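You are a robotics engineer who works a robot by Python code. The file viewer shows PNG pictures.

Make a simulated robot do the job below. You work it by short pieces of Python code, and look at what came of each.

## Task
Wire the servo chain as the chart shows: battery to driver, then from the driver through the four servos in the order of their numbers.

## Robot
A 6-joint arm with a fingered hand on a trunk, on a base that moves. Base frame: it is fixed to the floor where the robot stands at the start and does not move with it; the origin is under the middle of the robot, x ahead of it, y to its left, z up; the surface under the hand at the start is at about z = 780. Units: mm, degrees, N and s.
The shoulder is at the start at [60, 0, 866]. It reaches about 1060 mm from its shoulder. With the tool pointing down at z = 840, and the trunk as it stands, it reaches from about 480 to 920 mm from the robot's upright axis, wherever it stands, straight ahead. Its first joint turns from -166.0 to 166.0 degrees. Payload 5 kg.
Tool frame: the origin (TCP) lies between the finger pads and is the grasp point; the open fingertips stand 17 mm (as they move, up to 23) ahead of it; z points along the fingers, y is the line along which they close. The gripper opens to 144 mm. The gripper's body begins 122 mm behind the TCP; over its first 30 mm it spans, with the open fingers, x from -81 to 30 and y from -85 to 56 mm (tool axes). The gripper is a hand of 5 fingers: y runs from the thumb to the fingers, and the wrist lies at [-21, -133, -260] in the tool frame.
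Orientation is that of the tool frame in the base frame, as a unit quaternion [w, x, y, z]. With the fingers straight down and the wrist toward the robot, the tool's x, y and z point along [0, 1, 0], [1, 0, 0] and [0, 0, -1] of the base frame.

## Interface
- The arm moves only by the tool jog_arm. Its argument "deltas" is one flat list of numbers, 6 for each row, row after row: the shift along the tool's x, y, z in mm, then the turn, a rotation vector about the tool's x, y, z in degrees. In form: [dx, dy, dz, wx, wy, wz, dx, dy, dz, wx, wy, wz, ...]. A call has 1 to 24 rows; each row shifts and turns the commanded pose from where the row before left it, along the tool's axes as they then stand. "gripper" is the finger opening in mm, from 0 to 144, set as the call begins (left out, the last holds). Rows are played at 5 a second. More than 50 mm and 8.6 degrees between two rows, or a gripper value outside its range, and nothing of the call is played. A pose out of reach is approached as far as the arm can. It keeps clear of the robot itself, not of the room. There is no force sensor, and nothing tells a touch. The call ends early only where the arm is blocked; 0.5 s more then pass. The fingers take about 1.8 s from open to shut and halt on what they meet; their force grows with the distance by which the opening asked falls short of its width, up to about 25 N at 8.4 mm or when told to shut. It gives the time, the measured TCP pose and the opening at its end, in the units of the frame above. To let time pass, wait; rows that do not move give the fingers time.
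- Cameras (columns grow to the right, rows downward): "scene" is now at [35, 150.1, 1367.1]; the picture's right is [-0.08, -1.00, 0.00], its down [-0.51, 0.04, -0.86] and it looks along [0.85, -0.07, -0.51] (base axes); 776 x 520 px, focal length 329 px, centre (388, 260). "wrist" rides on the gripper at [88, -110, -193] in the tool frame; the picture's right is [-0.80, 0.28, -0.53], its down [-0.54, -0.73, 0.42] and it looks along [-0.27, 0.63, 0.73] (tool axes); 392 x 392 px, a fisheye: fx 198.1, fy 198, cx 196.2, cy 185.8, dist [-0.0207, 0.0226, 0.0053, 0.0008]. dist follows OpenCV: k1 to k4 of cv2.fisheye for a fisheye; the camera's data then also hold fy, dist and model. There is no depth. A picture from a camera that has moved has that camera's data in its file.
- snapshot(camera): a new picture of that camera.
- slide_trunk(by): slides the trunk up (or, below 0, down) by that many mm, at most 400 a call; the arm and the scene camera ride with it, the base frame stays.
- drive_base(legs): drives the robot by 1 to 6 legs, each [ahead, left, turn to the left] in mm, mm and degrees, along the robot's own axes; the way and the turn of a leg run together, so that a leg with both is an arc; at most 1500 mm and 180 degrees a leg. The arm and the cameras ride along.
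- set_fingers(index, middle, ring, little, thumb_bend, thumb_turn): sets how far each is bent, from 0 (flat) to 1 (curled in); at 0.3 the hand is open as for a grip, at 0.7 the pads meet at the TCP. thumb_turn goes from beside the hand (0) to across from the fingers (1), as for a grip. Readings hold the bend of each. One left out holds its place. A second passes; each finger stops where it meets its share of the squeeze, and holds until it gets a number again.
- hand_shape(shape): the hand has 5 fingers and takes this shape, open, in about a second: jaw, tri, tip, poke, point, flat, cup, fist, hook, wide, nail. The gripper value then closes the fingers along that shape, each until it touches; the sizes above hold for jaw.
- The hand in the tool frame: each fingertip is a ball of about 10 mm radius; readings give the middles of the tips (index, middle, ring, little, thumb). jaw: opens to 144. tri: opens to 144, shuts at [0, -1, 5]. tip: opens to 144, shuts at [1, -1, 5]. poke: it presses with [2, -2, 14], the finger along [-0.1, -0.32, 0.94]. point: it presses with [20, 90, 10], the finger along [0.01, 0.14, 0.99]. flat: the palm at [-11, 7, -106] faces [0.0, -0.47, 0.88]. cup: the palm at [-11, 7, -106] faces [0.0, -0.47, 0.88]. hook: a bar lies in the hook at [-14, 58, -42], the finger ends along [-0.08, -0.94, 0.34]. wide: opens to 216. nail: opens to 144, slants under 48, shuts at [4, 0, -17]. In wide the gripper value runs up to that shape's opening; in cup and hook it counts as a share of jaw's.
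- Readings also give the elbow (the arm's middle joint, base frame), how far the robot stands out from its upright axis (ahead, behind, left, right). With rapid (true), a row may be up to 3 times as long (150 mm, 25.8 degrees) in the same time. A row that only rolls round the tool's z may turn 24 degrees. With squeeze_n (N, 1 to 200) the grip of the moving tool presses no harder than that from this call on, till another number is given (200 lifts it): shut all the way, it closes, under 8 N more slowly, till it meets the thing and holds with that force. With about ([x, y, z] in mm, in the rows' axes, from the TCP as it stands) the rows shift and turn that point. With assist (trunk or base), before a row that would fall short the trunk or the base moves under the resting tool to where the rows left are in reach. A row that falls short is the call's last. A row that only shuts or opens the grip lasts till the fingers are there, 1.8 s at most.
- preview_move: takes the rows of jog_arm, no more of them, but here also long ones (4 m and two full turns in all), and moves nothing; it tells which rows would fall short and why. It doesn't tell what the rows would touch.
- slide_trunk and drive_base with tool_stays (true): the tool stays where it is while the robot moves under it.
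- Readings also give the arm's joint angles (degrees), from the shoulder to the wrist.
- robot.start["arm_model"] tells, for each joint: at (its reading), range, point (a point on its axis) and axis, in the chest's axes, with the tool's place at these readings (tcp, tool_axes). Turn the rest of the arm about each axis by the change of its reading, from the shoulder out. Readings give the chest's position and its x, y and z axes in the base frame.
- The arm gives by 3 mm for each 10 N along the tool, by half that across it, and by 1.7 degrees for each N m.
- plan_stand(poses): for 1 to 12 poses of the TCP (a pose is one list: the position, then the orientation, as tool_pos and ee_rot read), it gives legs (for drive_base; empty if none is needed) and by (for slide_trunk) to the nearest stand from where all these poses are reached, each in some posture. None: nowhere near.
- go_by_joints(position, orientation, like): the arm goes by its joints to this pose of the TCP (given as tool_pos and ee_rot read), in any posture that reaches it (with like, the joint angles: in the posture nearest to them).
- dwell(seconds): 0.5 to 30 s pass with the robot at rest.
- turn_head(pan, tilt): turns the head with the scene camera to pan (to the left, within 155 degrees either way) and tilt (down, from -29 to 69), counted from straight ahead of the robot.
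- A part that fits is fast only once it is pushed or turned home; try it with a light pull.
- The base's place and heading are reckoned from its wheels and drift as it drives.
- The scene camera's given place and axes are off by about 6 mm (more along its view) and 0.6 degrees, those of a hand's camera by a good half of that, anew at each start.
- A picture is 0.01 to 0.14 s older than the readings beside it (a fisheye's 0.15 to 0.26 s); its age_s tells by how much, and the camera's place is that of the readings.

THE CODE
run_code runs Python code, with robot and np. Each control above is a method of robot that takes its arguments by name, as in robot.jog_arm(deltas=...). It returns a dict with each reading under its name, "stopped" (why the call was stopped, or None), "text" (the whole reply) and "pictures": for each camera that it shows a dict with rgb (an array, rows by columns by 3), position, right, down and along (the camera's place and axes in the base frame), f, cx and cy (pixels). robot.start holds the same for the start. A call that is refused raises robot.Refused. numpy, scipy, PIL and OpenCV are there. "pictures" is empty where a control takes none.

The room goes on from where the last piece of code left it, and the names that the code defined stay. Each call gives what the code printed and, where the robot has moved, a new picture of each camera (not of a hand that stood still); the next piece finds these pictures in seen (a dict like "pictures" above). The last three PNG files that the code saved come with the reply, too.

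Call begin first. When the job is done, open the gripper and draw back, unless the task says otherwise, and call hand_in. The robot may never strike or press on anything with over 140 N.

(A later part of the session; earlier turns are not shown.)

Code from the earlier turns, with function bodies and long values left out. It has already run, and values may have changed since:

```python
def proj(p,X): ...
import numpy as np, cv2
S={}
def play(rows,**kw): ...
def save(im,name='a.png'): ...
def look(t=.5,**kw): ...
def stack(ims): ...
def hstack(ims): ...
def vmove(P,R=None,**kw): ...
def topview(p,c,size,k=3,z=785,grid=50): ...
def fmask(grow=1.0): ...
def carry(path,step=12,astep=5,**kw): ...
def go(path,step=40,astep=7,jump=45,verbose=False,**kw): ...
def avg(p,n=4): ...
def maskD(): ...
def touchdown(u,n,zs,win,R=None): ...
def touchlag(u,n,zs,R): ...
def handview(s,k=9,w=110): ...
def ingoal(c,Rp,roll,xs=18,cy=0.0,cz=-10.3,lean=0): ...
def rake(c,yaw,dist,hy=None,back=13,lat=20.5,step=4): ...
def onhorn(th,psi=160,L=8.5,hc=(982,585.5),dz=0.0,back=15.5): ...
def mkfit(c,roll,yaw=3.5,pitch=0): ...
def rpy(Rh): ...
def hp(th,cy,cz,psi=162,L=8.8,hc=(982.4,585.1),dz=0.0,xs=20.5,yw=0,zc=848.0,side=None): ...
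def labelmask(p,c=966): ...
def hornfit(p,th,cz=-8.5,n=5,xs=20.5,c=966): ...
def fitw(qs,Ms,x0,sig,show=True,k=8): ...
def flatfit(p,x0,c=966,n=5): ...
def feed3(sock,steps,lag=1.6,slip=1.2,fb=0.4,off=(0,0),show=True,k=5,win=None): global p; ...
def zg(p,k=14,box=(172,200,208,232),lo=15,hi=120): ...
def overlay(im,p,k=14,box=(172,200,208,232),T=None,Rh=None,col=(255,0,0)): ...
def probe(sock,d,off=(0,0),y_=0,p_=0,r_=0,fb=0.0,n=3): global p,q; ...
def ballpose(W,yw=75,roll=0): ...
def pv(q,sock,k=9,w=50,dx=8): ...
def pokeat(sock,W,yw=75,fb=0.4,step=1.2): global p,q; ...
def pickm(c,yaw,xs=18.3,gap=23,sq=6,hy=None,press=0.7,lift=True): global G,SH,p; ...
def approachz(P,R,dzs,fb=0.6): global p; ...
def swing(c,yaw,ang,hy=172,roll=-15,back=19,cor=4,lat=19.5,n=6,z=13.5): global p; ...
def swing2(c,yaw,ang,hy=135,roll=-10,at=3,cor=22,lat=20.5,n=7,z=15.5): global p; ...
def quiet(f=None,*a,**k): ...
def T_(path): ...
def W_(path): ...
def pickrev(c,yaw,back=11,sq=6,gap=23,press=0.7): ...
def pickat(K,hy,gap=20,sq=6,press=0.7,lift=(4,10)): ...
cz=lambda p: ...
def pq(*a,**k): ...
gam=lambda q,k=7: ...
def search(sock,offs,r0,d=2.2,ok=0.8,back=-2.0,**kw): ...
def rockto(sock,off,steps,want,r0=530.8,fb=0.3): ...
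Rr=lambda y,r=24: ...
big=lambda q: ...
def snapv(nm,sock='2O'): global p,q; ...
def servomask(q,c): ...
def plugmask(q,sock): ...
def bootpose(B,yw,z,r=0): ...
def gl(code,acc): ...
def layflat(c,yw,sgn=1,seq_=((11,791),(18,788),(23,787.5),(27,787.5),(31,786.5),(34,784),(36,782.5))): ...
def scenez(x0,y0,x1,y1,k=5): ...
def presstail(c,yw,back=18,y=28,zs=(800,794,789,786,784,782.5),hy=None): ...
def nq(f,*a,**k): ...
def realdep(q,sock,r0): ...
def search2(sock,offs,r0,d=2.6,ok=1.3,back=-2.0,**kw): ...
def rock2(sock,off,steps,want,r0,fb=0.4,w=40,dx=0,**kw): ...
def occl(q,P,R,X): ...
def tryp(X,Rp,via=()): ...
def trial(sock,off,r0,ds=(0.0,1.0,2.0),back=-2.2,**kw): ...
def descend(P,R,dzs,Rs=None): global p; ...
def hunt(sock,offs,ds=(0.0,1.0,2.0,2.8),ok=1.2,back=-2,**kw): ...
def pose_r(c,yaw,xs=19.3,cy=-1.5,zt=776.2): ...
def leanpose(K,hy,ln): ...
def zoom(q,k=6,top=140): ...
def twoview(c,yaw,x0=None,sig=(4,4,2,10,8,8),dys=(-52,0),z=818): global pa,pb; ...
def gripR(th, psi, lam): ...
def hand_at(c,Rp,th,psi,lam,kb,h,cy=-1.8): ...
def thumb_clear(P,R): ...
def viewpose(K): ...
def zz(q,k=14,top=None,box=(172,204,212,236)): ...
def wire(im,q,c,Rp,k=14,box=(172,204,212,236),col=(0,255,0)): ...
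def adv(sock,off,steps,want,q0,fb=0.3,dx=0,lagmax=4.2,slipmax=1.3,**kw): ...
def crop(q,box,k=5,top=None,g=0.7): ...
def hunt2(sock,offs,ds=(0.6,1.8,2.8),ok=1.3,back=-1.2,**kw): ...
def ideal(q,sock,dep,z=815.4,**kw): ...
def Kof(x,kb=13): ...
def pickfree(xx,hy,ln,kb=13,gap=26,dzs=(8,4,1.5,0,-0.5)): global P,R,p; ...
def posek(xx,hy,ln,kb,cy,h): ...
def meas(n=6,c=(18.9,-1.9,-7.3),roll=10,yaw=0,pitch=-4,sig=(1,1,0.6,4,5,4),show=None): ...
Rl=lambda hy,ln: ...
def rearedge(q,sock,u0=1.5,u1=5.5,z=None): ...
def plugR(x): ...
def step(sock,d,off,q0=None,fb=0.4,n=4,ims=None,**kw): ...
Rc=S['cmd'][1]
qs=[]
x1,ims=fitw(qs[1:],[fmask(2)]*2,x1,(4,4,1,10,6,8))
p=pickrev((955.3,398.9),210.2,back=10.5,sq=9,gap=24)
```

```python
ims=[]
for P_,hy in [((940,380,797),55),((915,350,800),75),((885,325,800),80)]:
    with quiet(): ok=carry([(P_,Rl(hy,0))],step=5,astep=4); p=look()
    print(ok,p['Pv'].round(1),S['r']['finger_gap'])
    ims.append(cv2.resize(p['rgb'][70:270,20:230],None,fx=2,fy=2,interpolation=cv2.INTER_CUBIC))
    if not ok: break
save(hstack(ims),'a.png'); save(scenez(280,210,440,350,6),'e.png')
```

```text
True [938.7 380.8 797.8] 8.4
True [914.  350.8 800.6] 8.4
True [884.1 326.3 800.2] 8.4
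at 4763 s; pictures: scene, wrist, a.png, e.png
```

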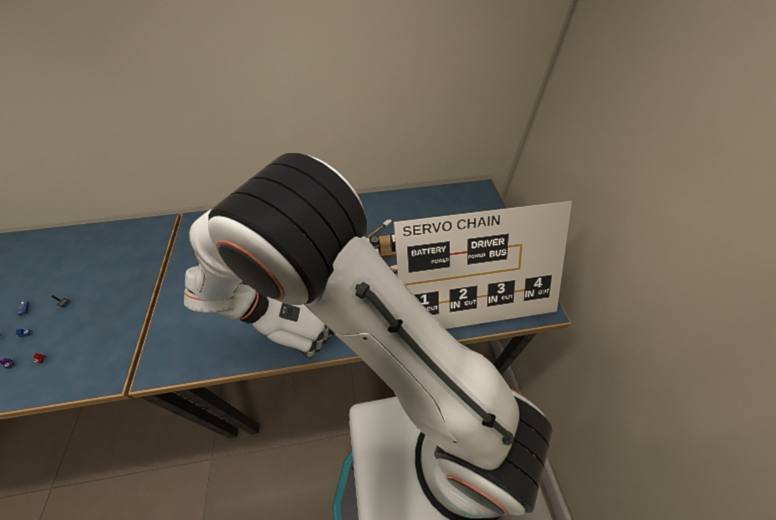

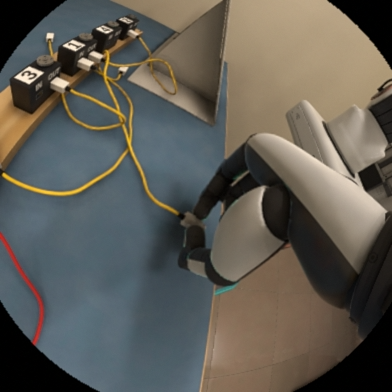

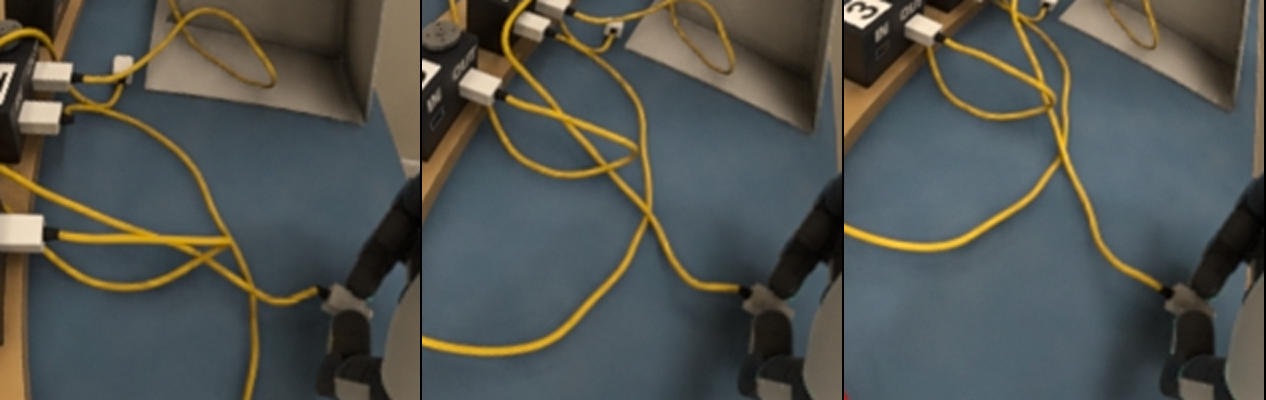

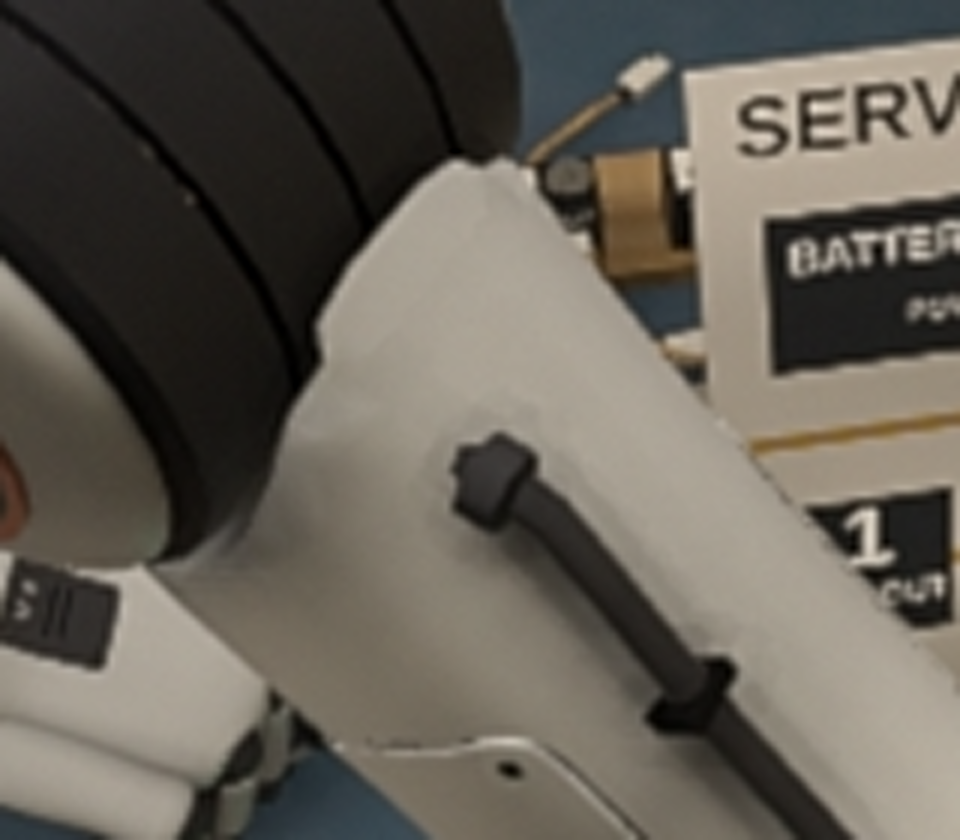

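```python
def vz(p,W,half=32,k=6):
    x,y=proj(p,np.array(W,float))[0]; x=int(np.clip(x,half,392-half)); y=int(np.clip(y,half,392-half))
    im=p['rgb'][y-half:y+half,x-half:x+half].astype(float)
    return cv2.resize((255*(im/220).clip(0,1)**0.75).astype(np.uint8),None,fx=k,fy=k,interpolation=cv2.INTER_CUBIC)
ims=[vz(avg(look(),3),(1070,535,805))]
for P_,hy in [((862,315,800),80),((835,312,800),75)]:
    with quiet(): ok=carry([(P_,Rl(hy,0))],step=4,astep=4); p=look()
    print(ok,p['Pv'].round(1),S['r']['finger_gap'])
    ims.append(vz(avg(p,3),(1070,535,805)))
    if not ok: break
save(hstack(ims),'a.png')
```

```text
True [860.5 317.  799.7] 8.4
True [833.2 313.6 799.9] 8.4
at 4768 s; pictures: scene, wrist, a.png
```

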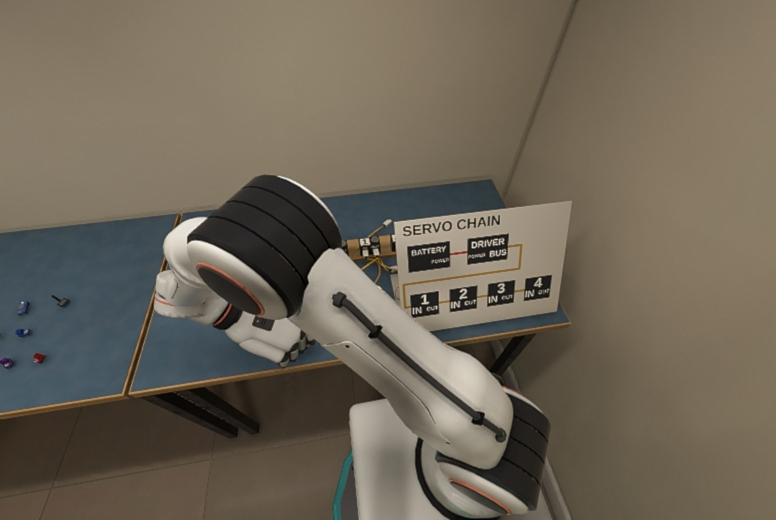

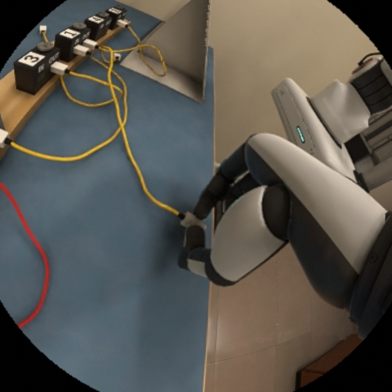

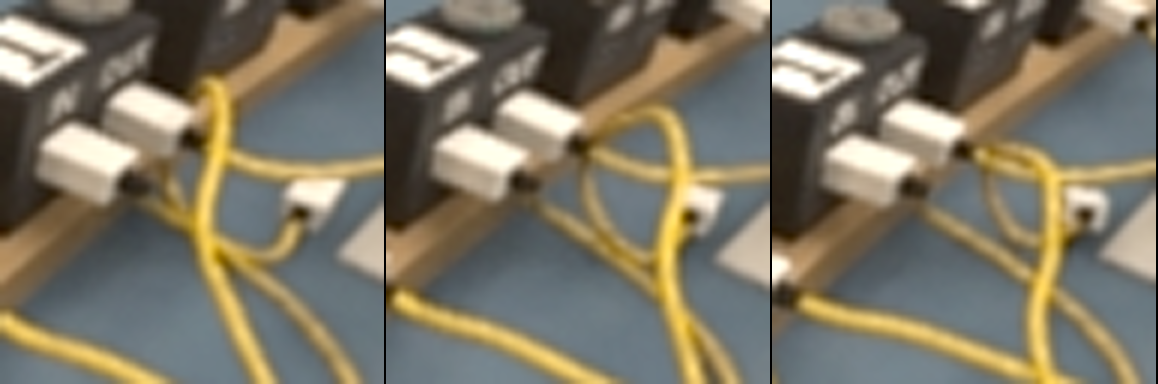

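```python
ims=[]
for P_,hy in [((810,310,815),72),((785,310,830),70),((760,310,840),68)]:
    with quiet(): ok=carry([(P_,Rl(hy,0))],step=4,astep=4); p=look()
    print(ok,p['Pv'].round(1),S['r']['finger_gap'])
    ims.append(vz(avg(p,3),(1060,520,805)))
    if not ok: break
save(hstack(ims),'a.png'); save(scenez(310,215,420,315,8),'e.png')
```

```text
True [808.7 313.2 814.7] 8.4
True [782.5 314.  831.1] 8.4
True [757.9 314.2 841. ] 8.8
at 4777 s; pictures: scene, wrist, a.png, e.png
```

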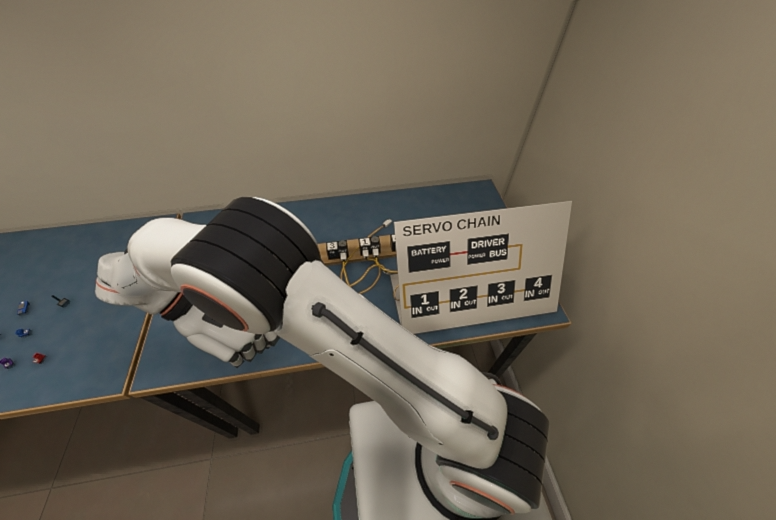

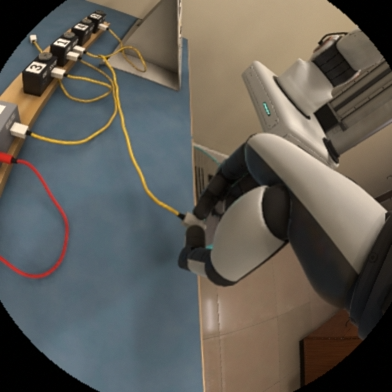

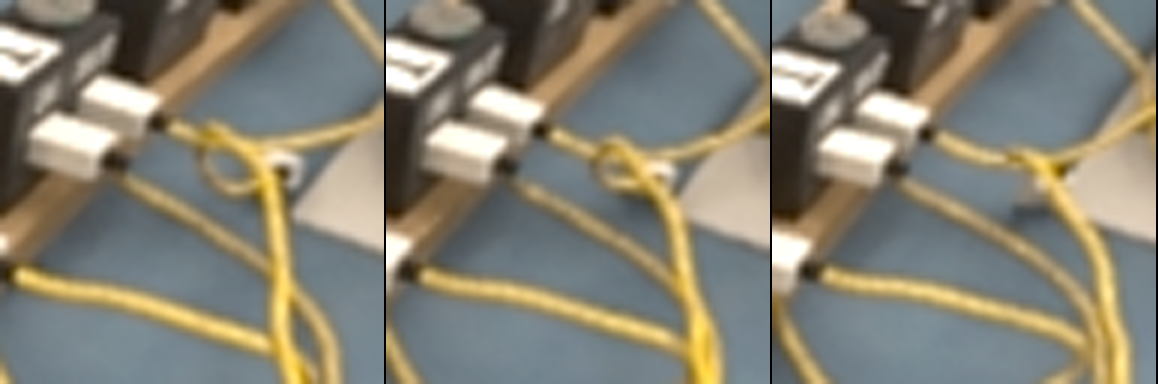

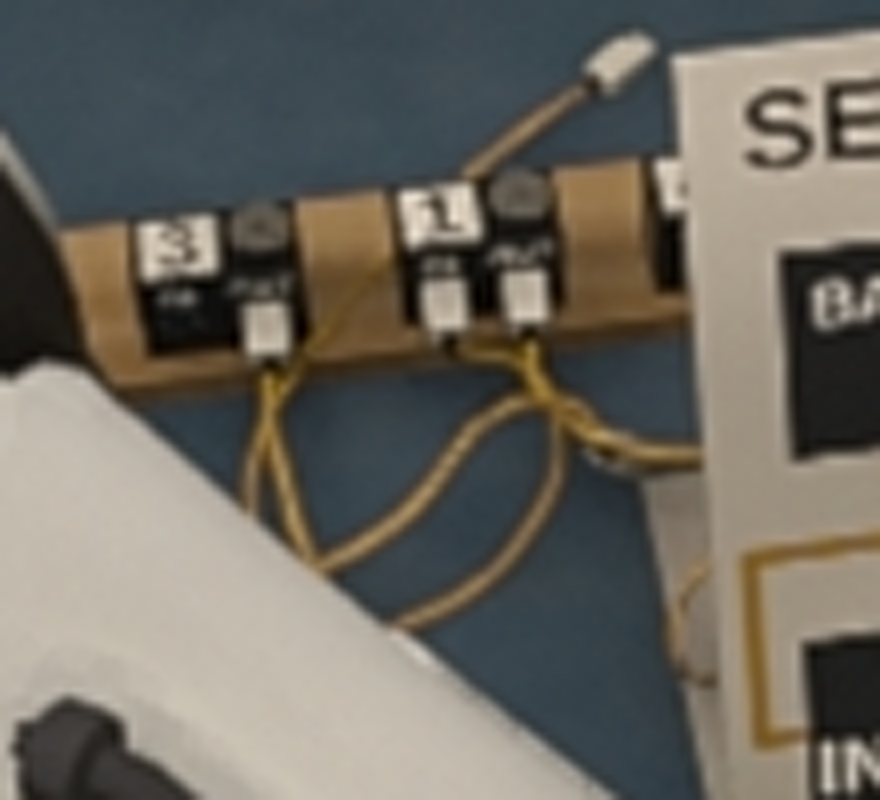

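```python
ims=[]
for P_,hy in [((740,310,850),66),((720,310,860),64),((700,310,865),62)]:
    with quiet(): ok=carry([(P_,Rl(hy,0))],step=4,astep=4); p=look()
    print(ok,p['Pv'].round(1),S['r']['finger_gap'])
    ims.append(vz(avg(p,3),(1060,510,805)))
    if not ok: break
save(hstack(ims),'a.png'); save(scenez(310,215,420,315,8),'e.png')
```

```text
True [738.5 314.3 850.5] 8.8
True [718.  314.  861.7] 8.8
True [698.9 315.5 864.2] 7.5
at 4784 s; pictures: scene, wrist, a.png, e.png
```

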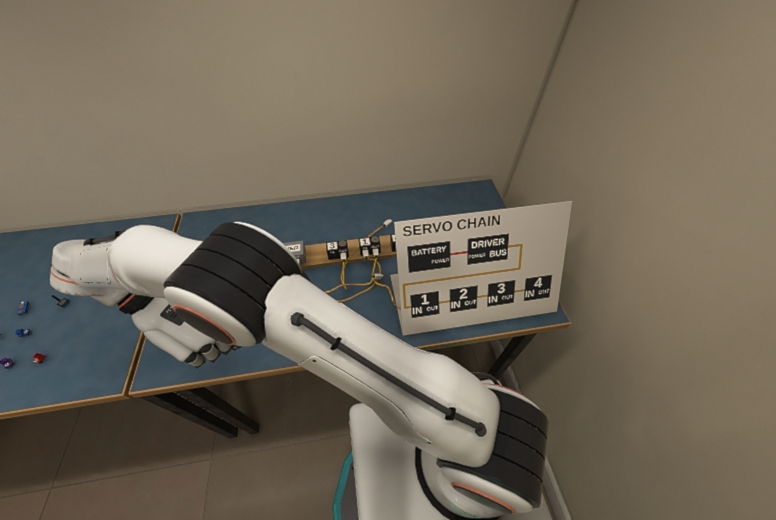

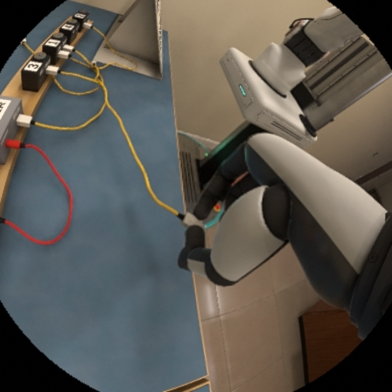

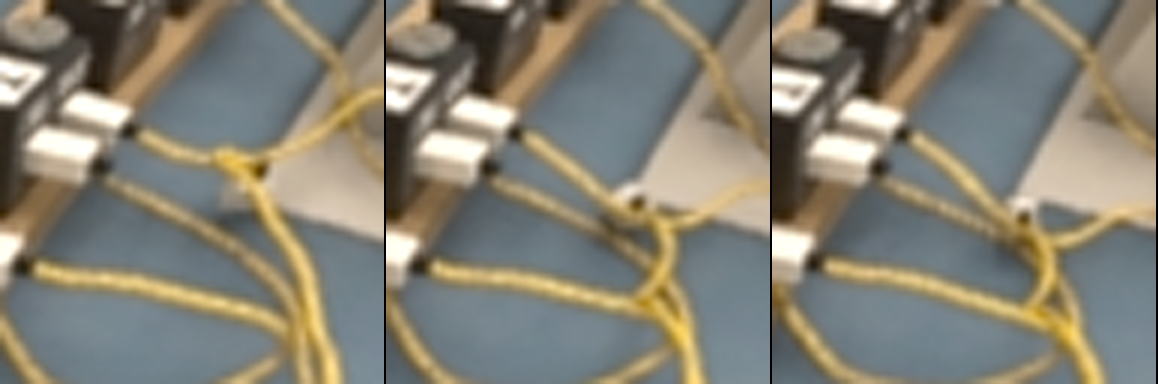

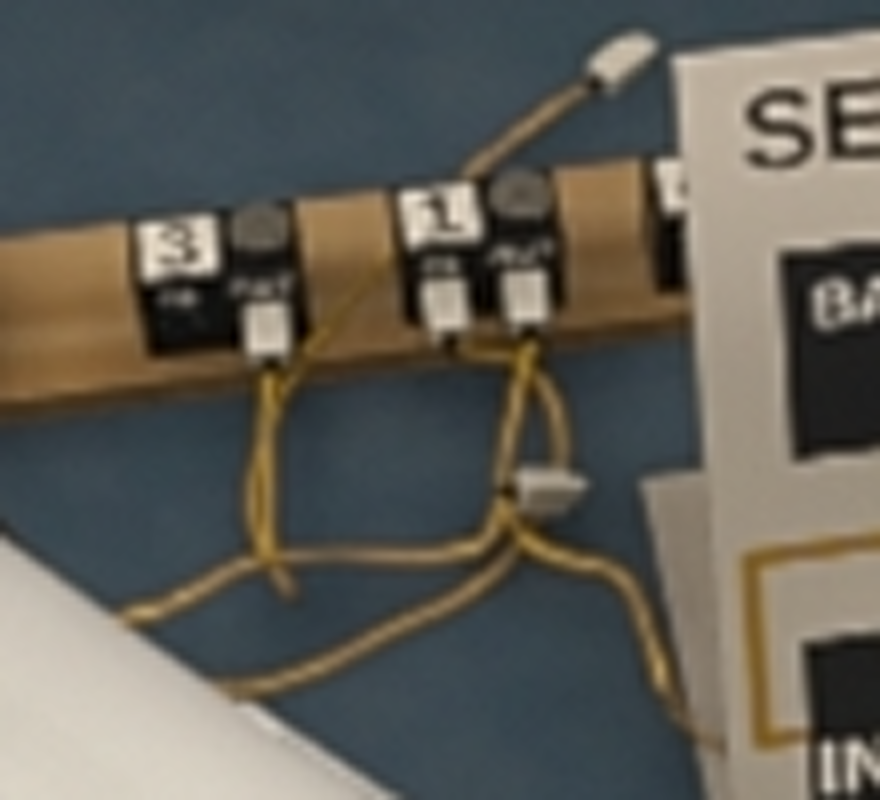

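```python
path=[((715,305,900),Rl(60,8)),((745,295,960),Rl(58,15)),((785,290,1020),Rl(56,22))]
print([W_([(np.array(a,float)-S['bias'],b)]) for a,b in path])
ims=[]
for a in path:
    with quiet(): ok=carry([a],step=6,astep=3); p=look()
    print(ok,p['Pv'].round(1),S['r']['finger_gap'])
    ims.append(vz(avg(p,3),(1040,490,810)))
    if not ok: break
save(hstack(ims),'a.png'); save(scenez(310,215,420,315,8),'e.png')
```

```text
[(True, 0.0, {}), (True, 0.0, {}), (True, 0.0, {})]
True [713.  310.2 899.8] 7.5
True [744.  298.1 961.2] 7.4
True [ 782.6  293.1 1020.1] 7.4
at 4794 s; pictures: scene, wrist, a.png, e.png
```

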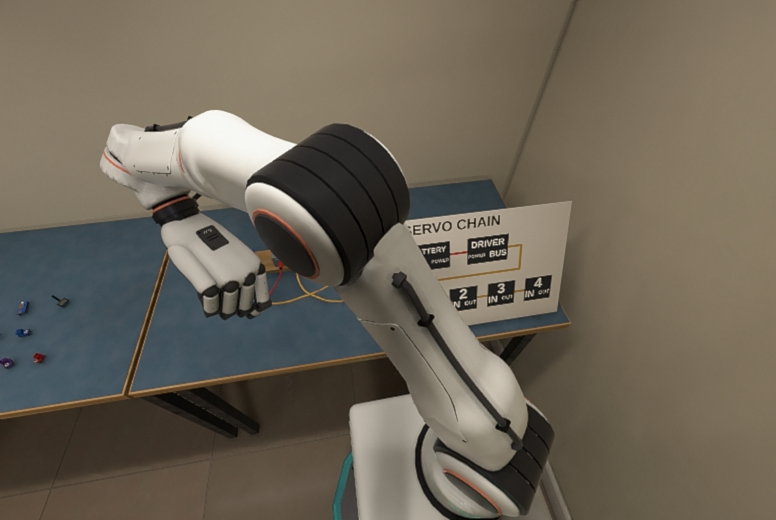

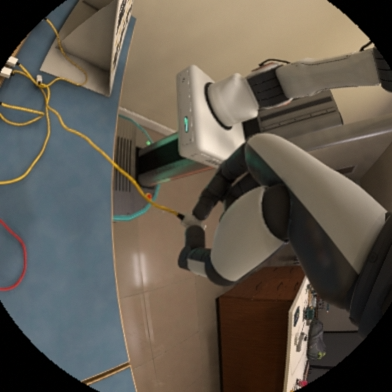

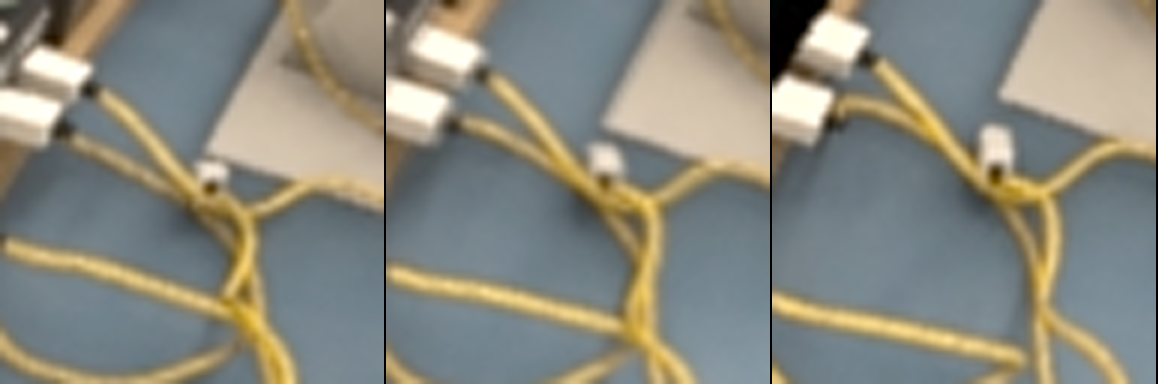

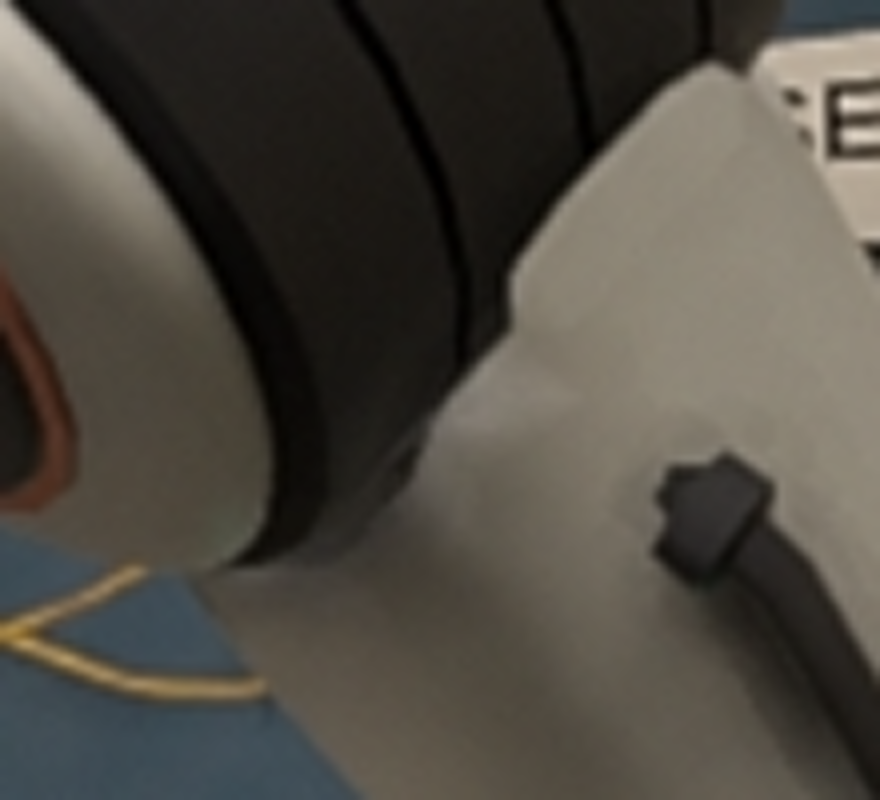

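```python
path=[((830,330,1090),Rl(75,25)),((880,380,1150),Rl(95,28)),((930,430,1185),Rl(110,30))]
print([W_([(np.array(a,float)-S['bias'],b)]) for a,b in path])
ims=[]
for a in path:
    with quiet(): ok=carry([a],step=8,astep=3); p=look()
    print(ok,p['Pv'].round(1),S['r']['finger_gap'])
    ims.append(vz(avg(p,3),(1050,490,810)))
    if not ok: break
save(hstack(ims),'a.png'); save(scenez(310,215,420,315,8),'e.png')
```

```text
[(False, 6.3, {}), (False, 22.9, {}), (False, 19.3, {})]
False [ 782.6  293.1 1020. ] 7.4
at 4794 s; pictures: scene, wrist, a.png, e.png
```

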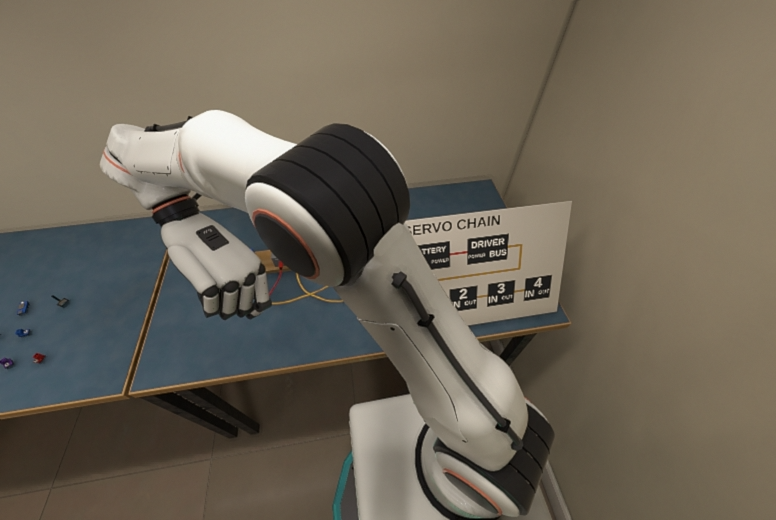

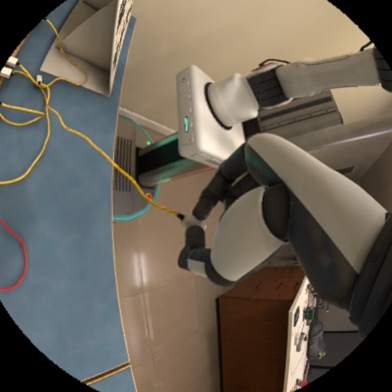

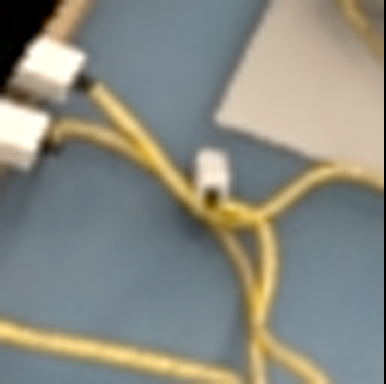

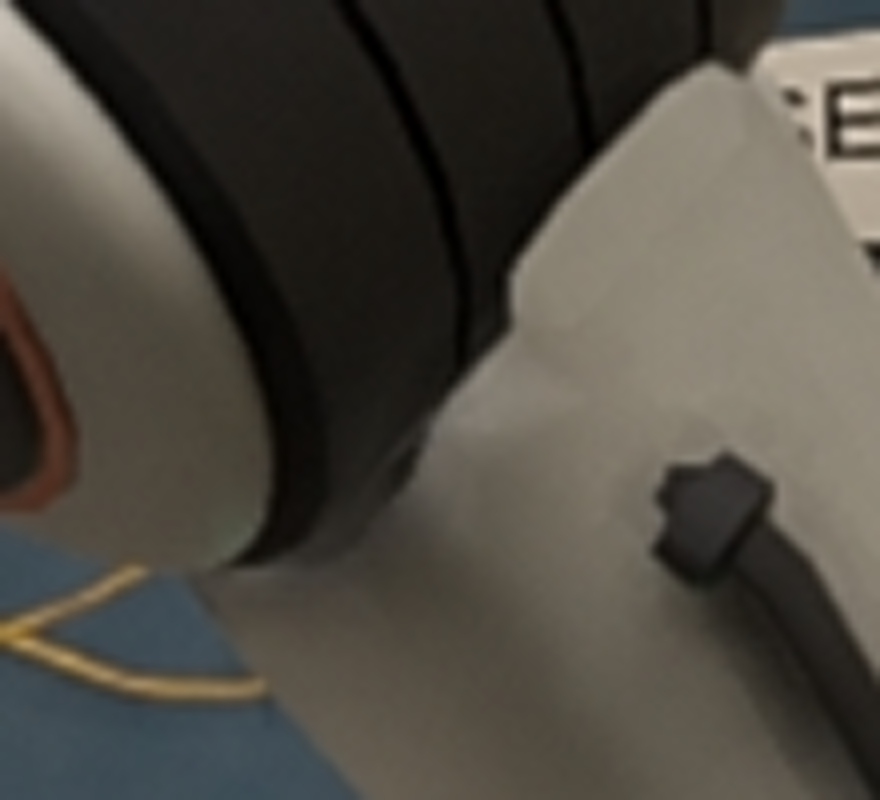

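```python
for P_ in [(830,330,1090),(880,380,1150),(930,430,1185),(900,430,1220),(860,400,1260)]:
    out=[]
    for hy in (60,80,100,120,140):
        for ln in (0,12,24):
            w=W_([(np.array(P_,float)-S['bias'],Rl(hy,ln))])
            if w[0]: out.append((hy,ln))
    print(P_,out)
```

```text
(830, 330, 1090) [(60, 0), (60, 12), (80, 0), (80, 12), (100, 0), (100, 12), (100, 24), (120, 0), (120, 12), (120, 24), (140, 0), (140, 12), (140, 24)]
(880, 380, 1150) [(80, 0), (100, 0), (100, 12), (120, 0), (120, 12), (120, 24), (140, 0), (140, 12), (140, 24)]
(930, 430, 1185) [(80, 0), (100, 0), (100, 12), (120, 0), (120, 12), (140, 0), (140, 12), (140, 24)]
(900, 430, 1220) [(100, 0), (120, 0), (120, 12), (140, 0), (140, 12)]
(860, 400, 1260) [(120, 0), (140, 0), (140, 12)]
at 4794 s; pictures: none, as the robot has not moved
```

```python
path=[((830,330,1090),Rl(75,12)),((880,380,1150),Rl(100,10)),((930,430,1185),Rl(115,10))]
ims=[]
for a in path:
    with quiet(): ok=carry([a],step=8,astep=3); p=look()
    print(ok,p['Pv'].round(1),S['r']['finger_gap'])
    ims.append(vz(avg(p,3),(1050,490,810)))
    if not ok: break
save(hstack(ims),'a.png'); save(scenez(310,215,420,315,8),'e.png')
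```

```text
True [ 827.5  332.7 1090. ] 7.4
True [ 879.7  380.5 1151.4] 7.4
True [ 929.8  430.5 1184.8] 7.4
at 4804 s; pictures: scene, wrist, a.png, e.png
```

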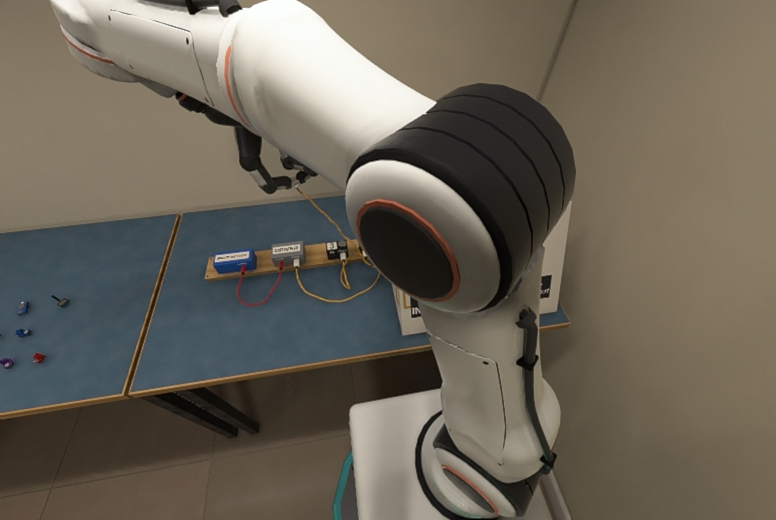

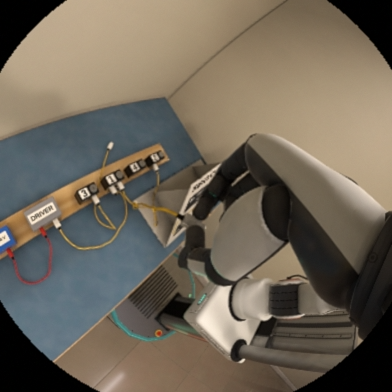

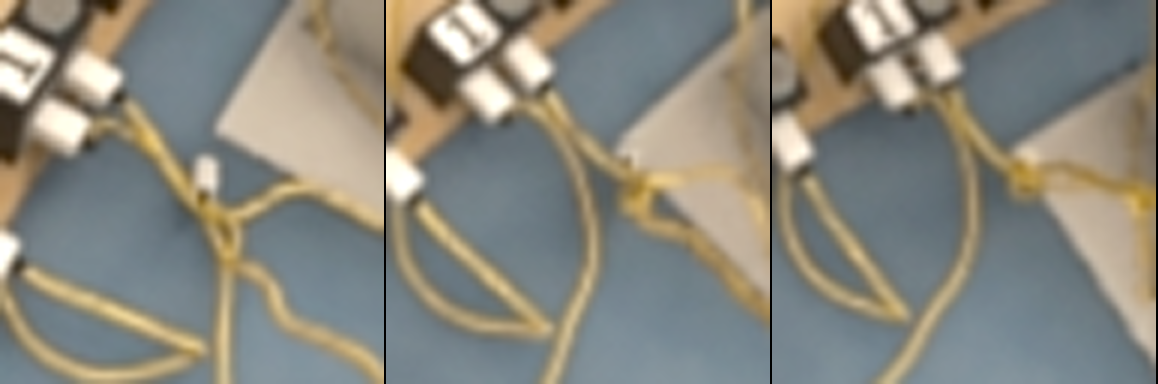

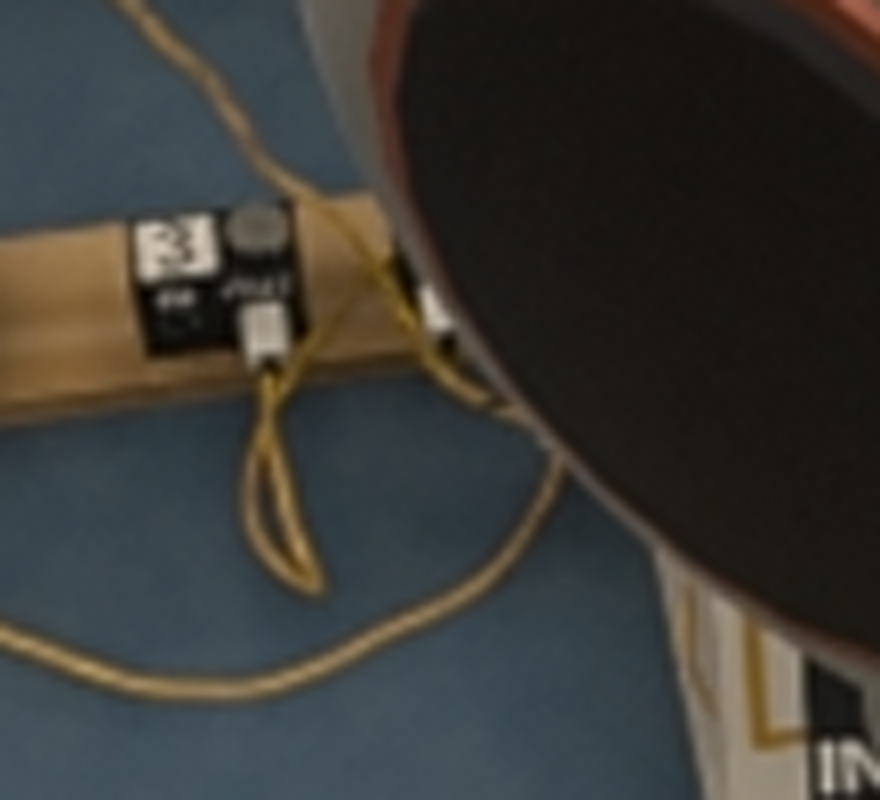

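```python
path=[((925,440,1210),Rl(125,8)),((920,450,1235),Rl(135,6)),((915,460,1260),Rl(140,4))]
ims=[];sc=[]
for a in path:
    with quiet(): ok=carry([a],step=5,astep=3); p=look()
    print(ok,p['Pv'].round(1),S['r']['finger_gap'])
    ims.append(vz(avg(p,3),(1050,490,830))); sc.append(scenez(330,225,410,305,5))
    if not ok: break
save(hstack(ims),'a.png'); save(hstack(sc),'e.png')
```

```text
True [ 924.9  439.1 1210.2] 7.2
True [ 920.2  447.9 1236.4] 8.4
True [ 916.1  457.4 1260.3] 8.4
at 4811 s; pictures: scene, wrist, a.png, e.png
```

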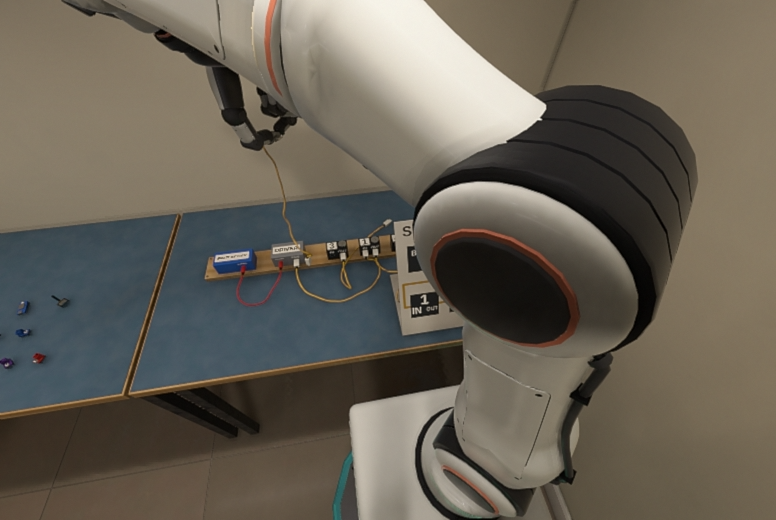

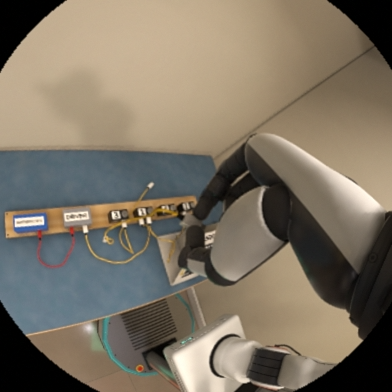

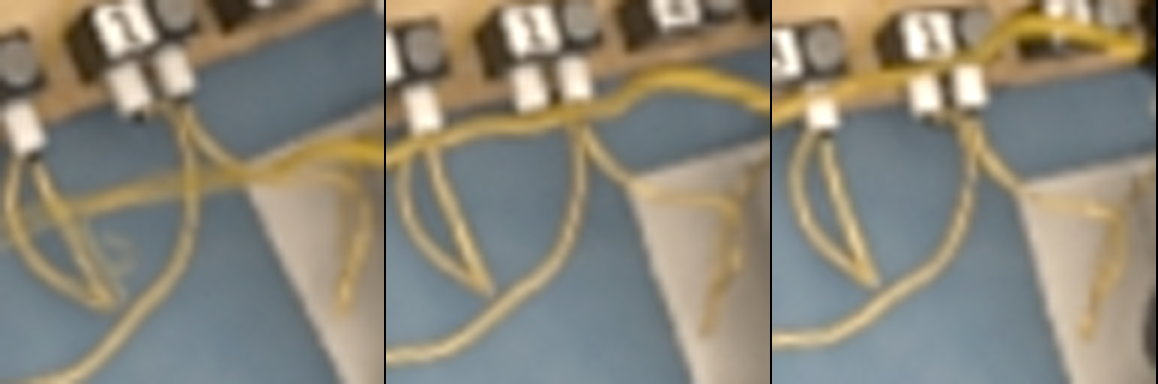

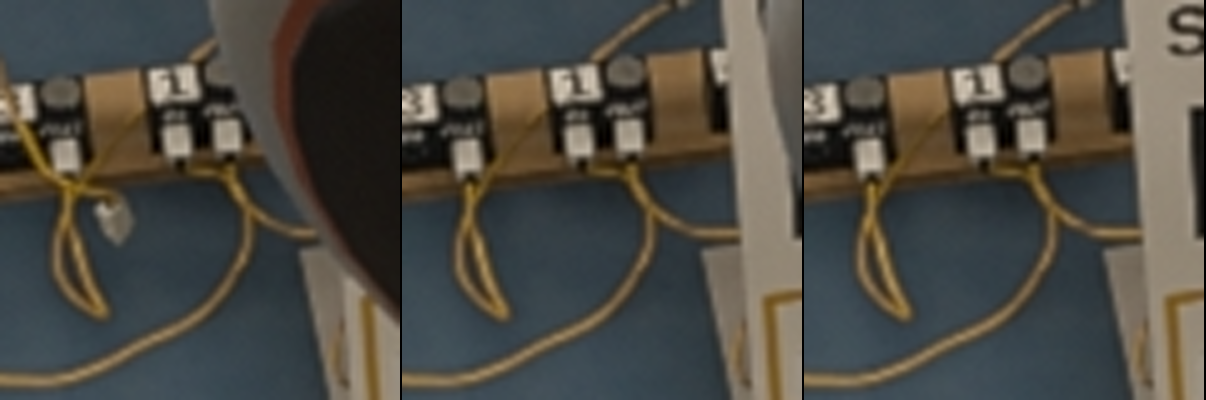

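```python
path=[((780,400,1262),Rl(150,2)),((620,370,1255),Rl(165,2)),((600,365,1200),Rl(170,0)),((680,365,1120),Rl(178,0)),((790,365,1010),Rl(183,0)),((890,365,890),Rl(186,0)),((955,365,805),Rl(186,0)),((965,365,778),Rl(186,0))]
print(W_([(np.array(a,float)-S['bias'],b) for a,b in path]))
for a,b in path: print(a,W_([(np.array(a,float)-S['bias'],b)]))
save(zoom(avg(look(),3),k=5,top=200),'a.png')
```

```text
(False, 3.1, {})
(780, 400, 1262) (True, 0.0, {})
(620, 370, 1255) (True, 0.0, {})
(600, 365, 1200) (True, 0.0, {})
(680, 365, 1120) (True, 0.0, {})
(790, 365, 1010) (True, 0.0, {})
(890, 365, 890) (True, 0.0, {})
(955, 365, 805) (False, 3.0, {})
(965, 365, 778) (False, 3.1, {})
at 4812 s; pictures: scene, wrist, a.png
```

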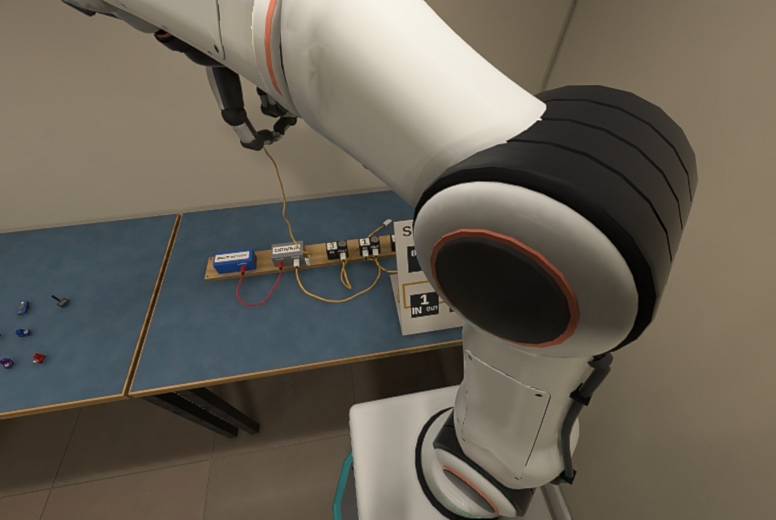

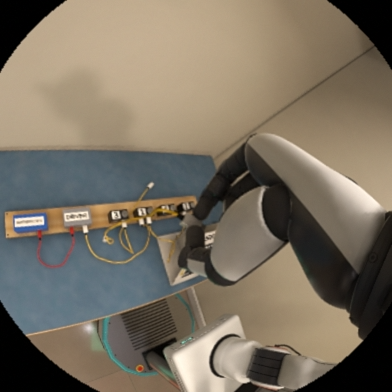

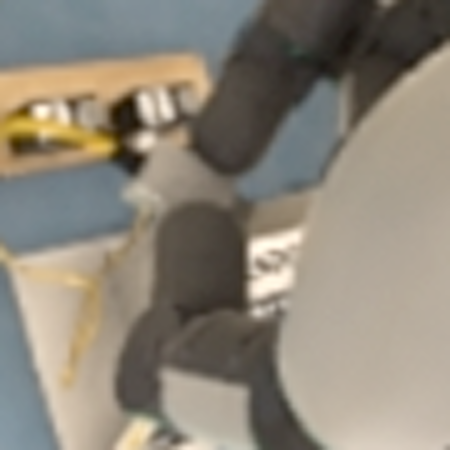

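```python
for P_ in [(900,370,778),(860,370,778),(820,370,778),(860,390,778)]:
    print(P_,[hy for hy in (180,184,188,192,196,200) if W_([(np.array(P_,float)-S['bias'],Rl(hy,0))])[0]],[hy for hy in (-15,-10,-5,0,5,10,15) if W_([(np.array((P_[0],P_[1],830),float)-S['bias'],Rl(90,0)),(np.array(P_,float)-S['bias'],Rl(hy,0))])[0]])
```

```text
(900, 370, 778) [180, 184, 188, 192, 196, 200] [5, 10, 15]
(860, 370, 778) [180, 184, 188, 192, 196, 200] [5, 10, 15]
(820, 370, 778) [180, 184, 188, 192, 196, 200] [10, 15]
(860, 390, 778) [180, 184, 188, 192, 196, 200] [5, 10, 15]
at 4812 s; pictures: none, as the robot has not moved
```

```python
path=[((780,400,1262),Rl(150,2)),((600,370,1255),Rl(165,2)),((560,360,1200),Rl(172,0)),((630,355,1120),Rl(182,0)),((730,355,1010),Rl(190,0)),((825,360,890),Rl(196,0)),((885,372,812),Rl(198,0)),((900,378,795),Rl(198,0))]
print(W_([(np.array(a,float)-S['bias'],b) for a,b in path]))
with quiet(): ok=carry(path[:2],step=12,astep=3)
print(ok); robot.dwell(seconds=1); s1=scenez(60,100,360,380,2)
if ok:
    with quiet(): ok=carry(path[2:],step=10,astep=3)
p=look(); print(ok,p['Pv'],p['nf'],S['r']['finger_gap'])
save(hstack([s1,scenez(60,100,360,380,2)]),'e.png'); save(zoom(avg(p,3),k=5,top=200),'a.png')
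```

```text
(True, 0.0, {})
True
True [900.44548022 376.38847809 797.24798974] 4 8.0
at 4837 s; pictures: scene, wrist, e.png, a.png
```

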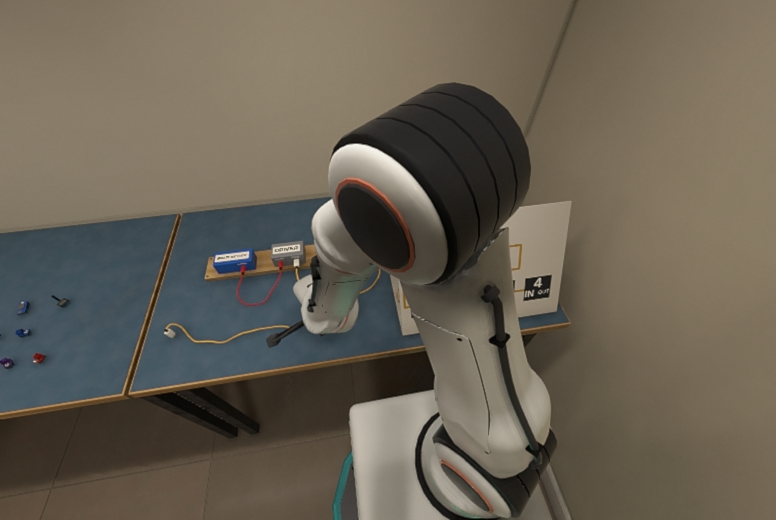

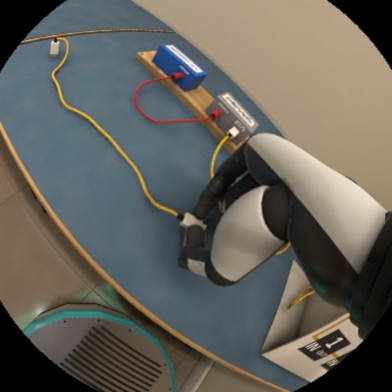

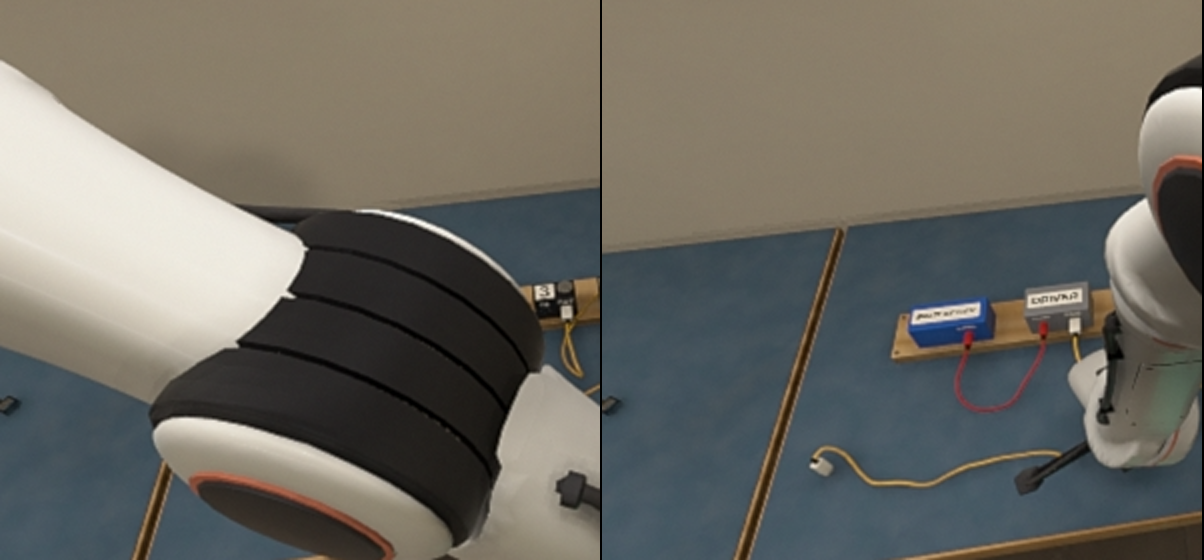

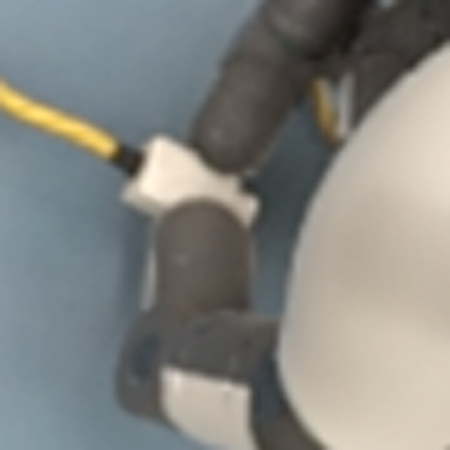

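```python
S['bias']=p['Pv']-S['cmd'][0]
R_=Rl(198,0); P_=np.array([900,378,775.6])
ok=descend(P_,R_,(10,4,1.5,0.3))
ims=[cz(look())]
with quiet():
    play([[0]*6]*2,gripper=13,squeeze_n=6); play([[0]*6]*2,gripper=20,squeeze_n=200); play([[0]*6]*2,gripper=30); ims.append(cz(look()))
    vmove(P_+[0,0,8],R_,step=3); vmove(P_+[0,0,40],R_,step=6)
p=look(); q=avg(p,4); ims.append(cz(p))
x1,im_=fitw([q],[fmask(2)],(906,381,783.2,19,0,0),(5,5,0.5,10,4,4)); x1,im_=fitw([q],[fmask(2)],x1,(3,3,0.5,8,4,4))
save(hstack(ims),'a.png'); save(stack(im_),'f.png')
```

```text
10 [ 0.35  0.79 -0.41] [-0.01 -0.1  -1.23] 4 8.0
4 [1.14 0.15 0.  ] [ 0.07 -0.19 -1.15] 3 8.0
1.5 [ 0.02 -0.32  0.3 ] [-0.07 -0.16 -1.16] 3 8.4
0.3 [-0.04 -0.11  1.22] [-0.06 -0.16 -1.15] 3 9.0
[897.57 379.08 782.8   25.85  -3.53   8.81] cost 444.5 498
[897.35 379.11 782.65  26.3   -2.77   8.44] cost 462.5 522
at 4850 s; pictures: scene, wrist, a.png, f.png
```

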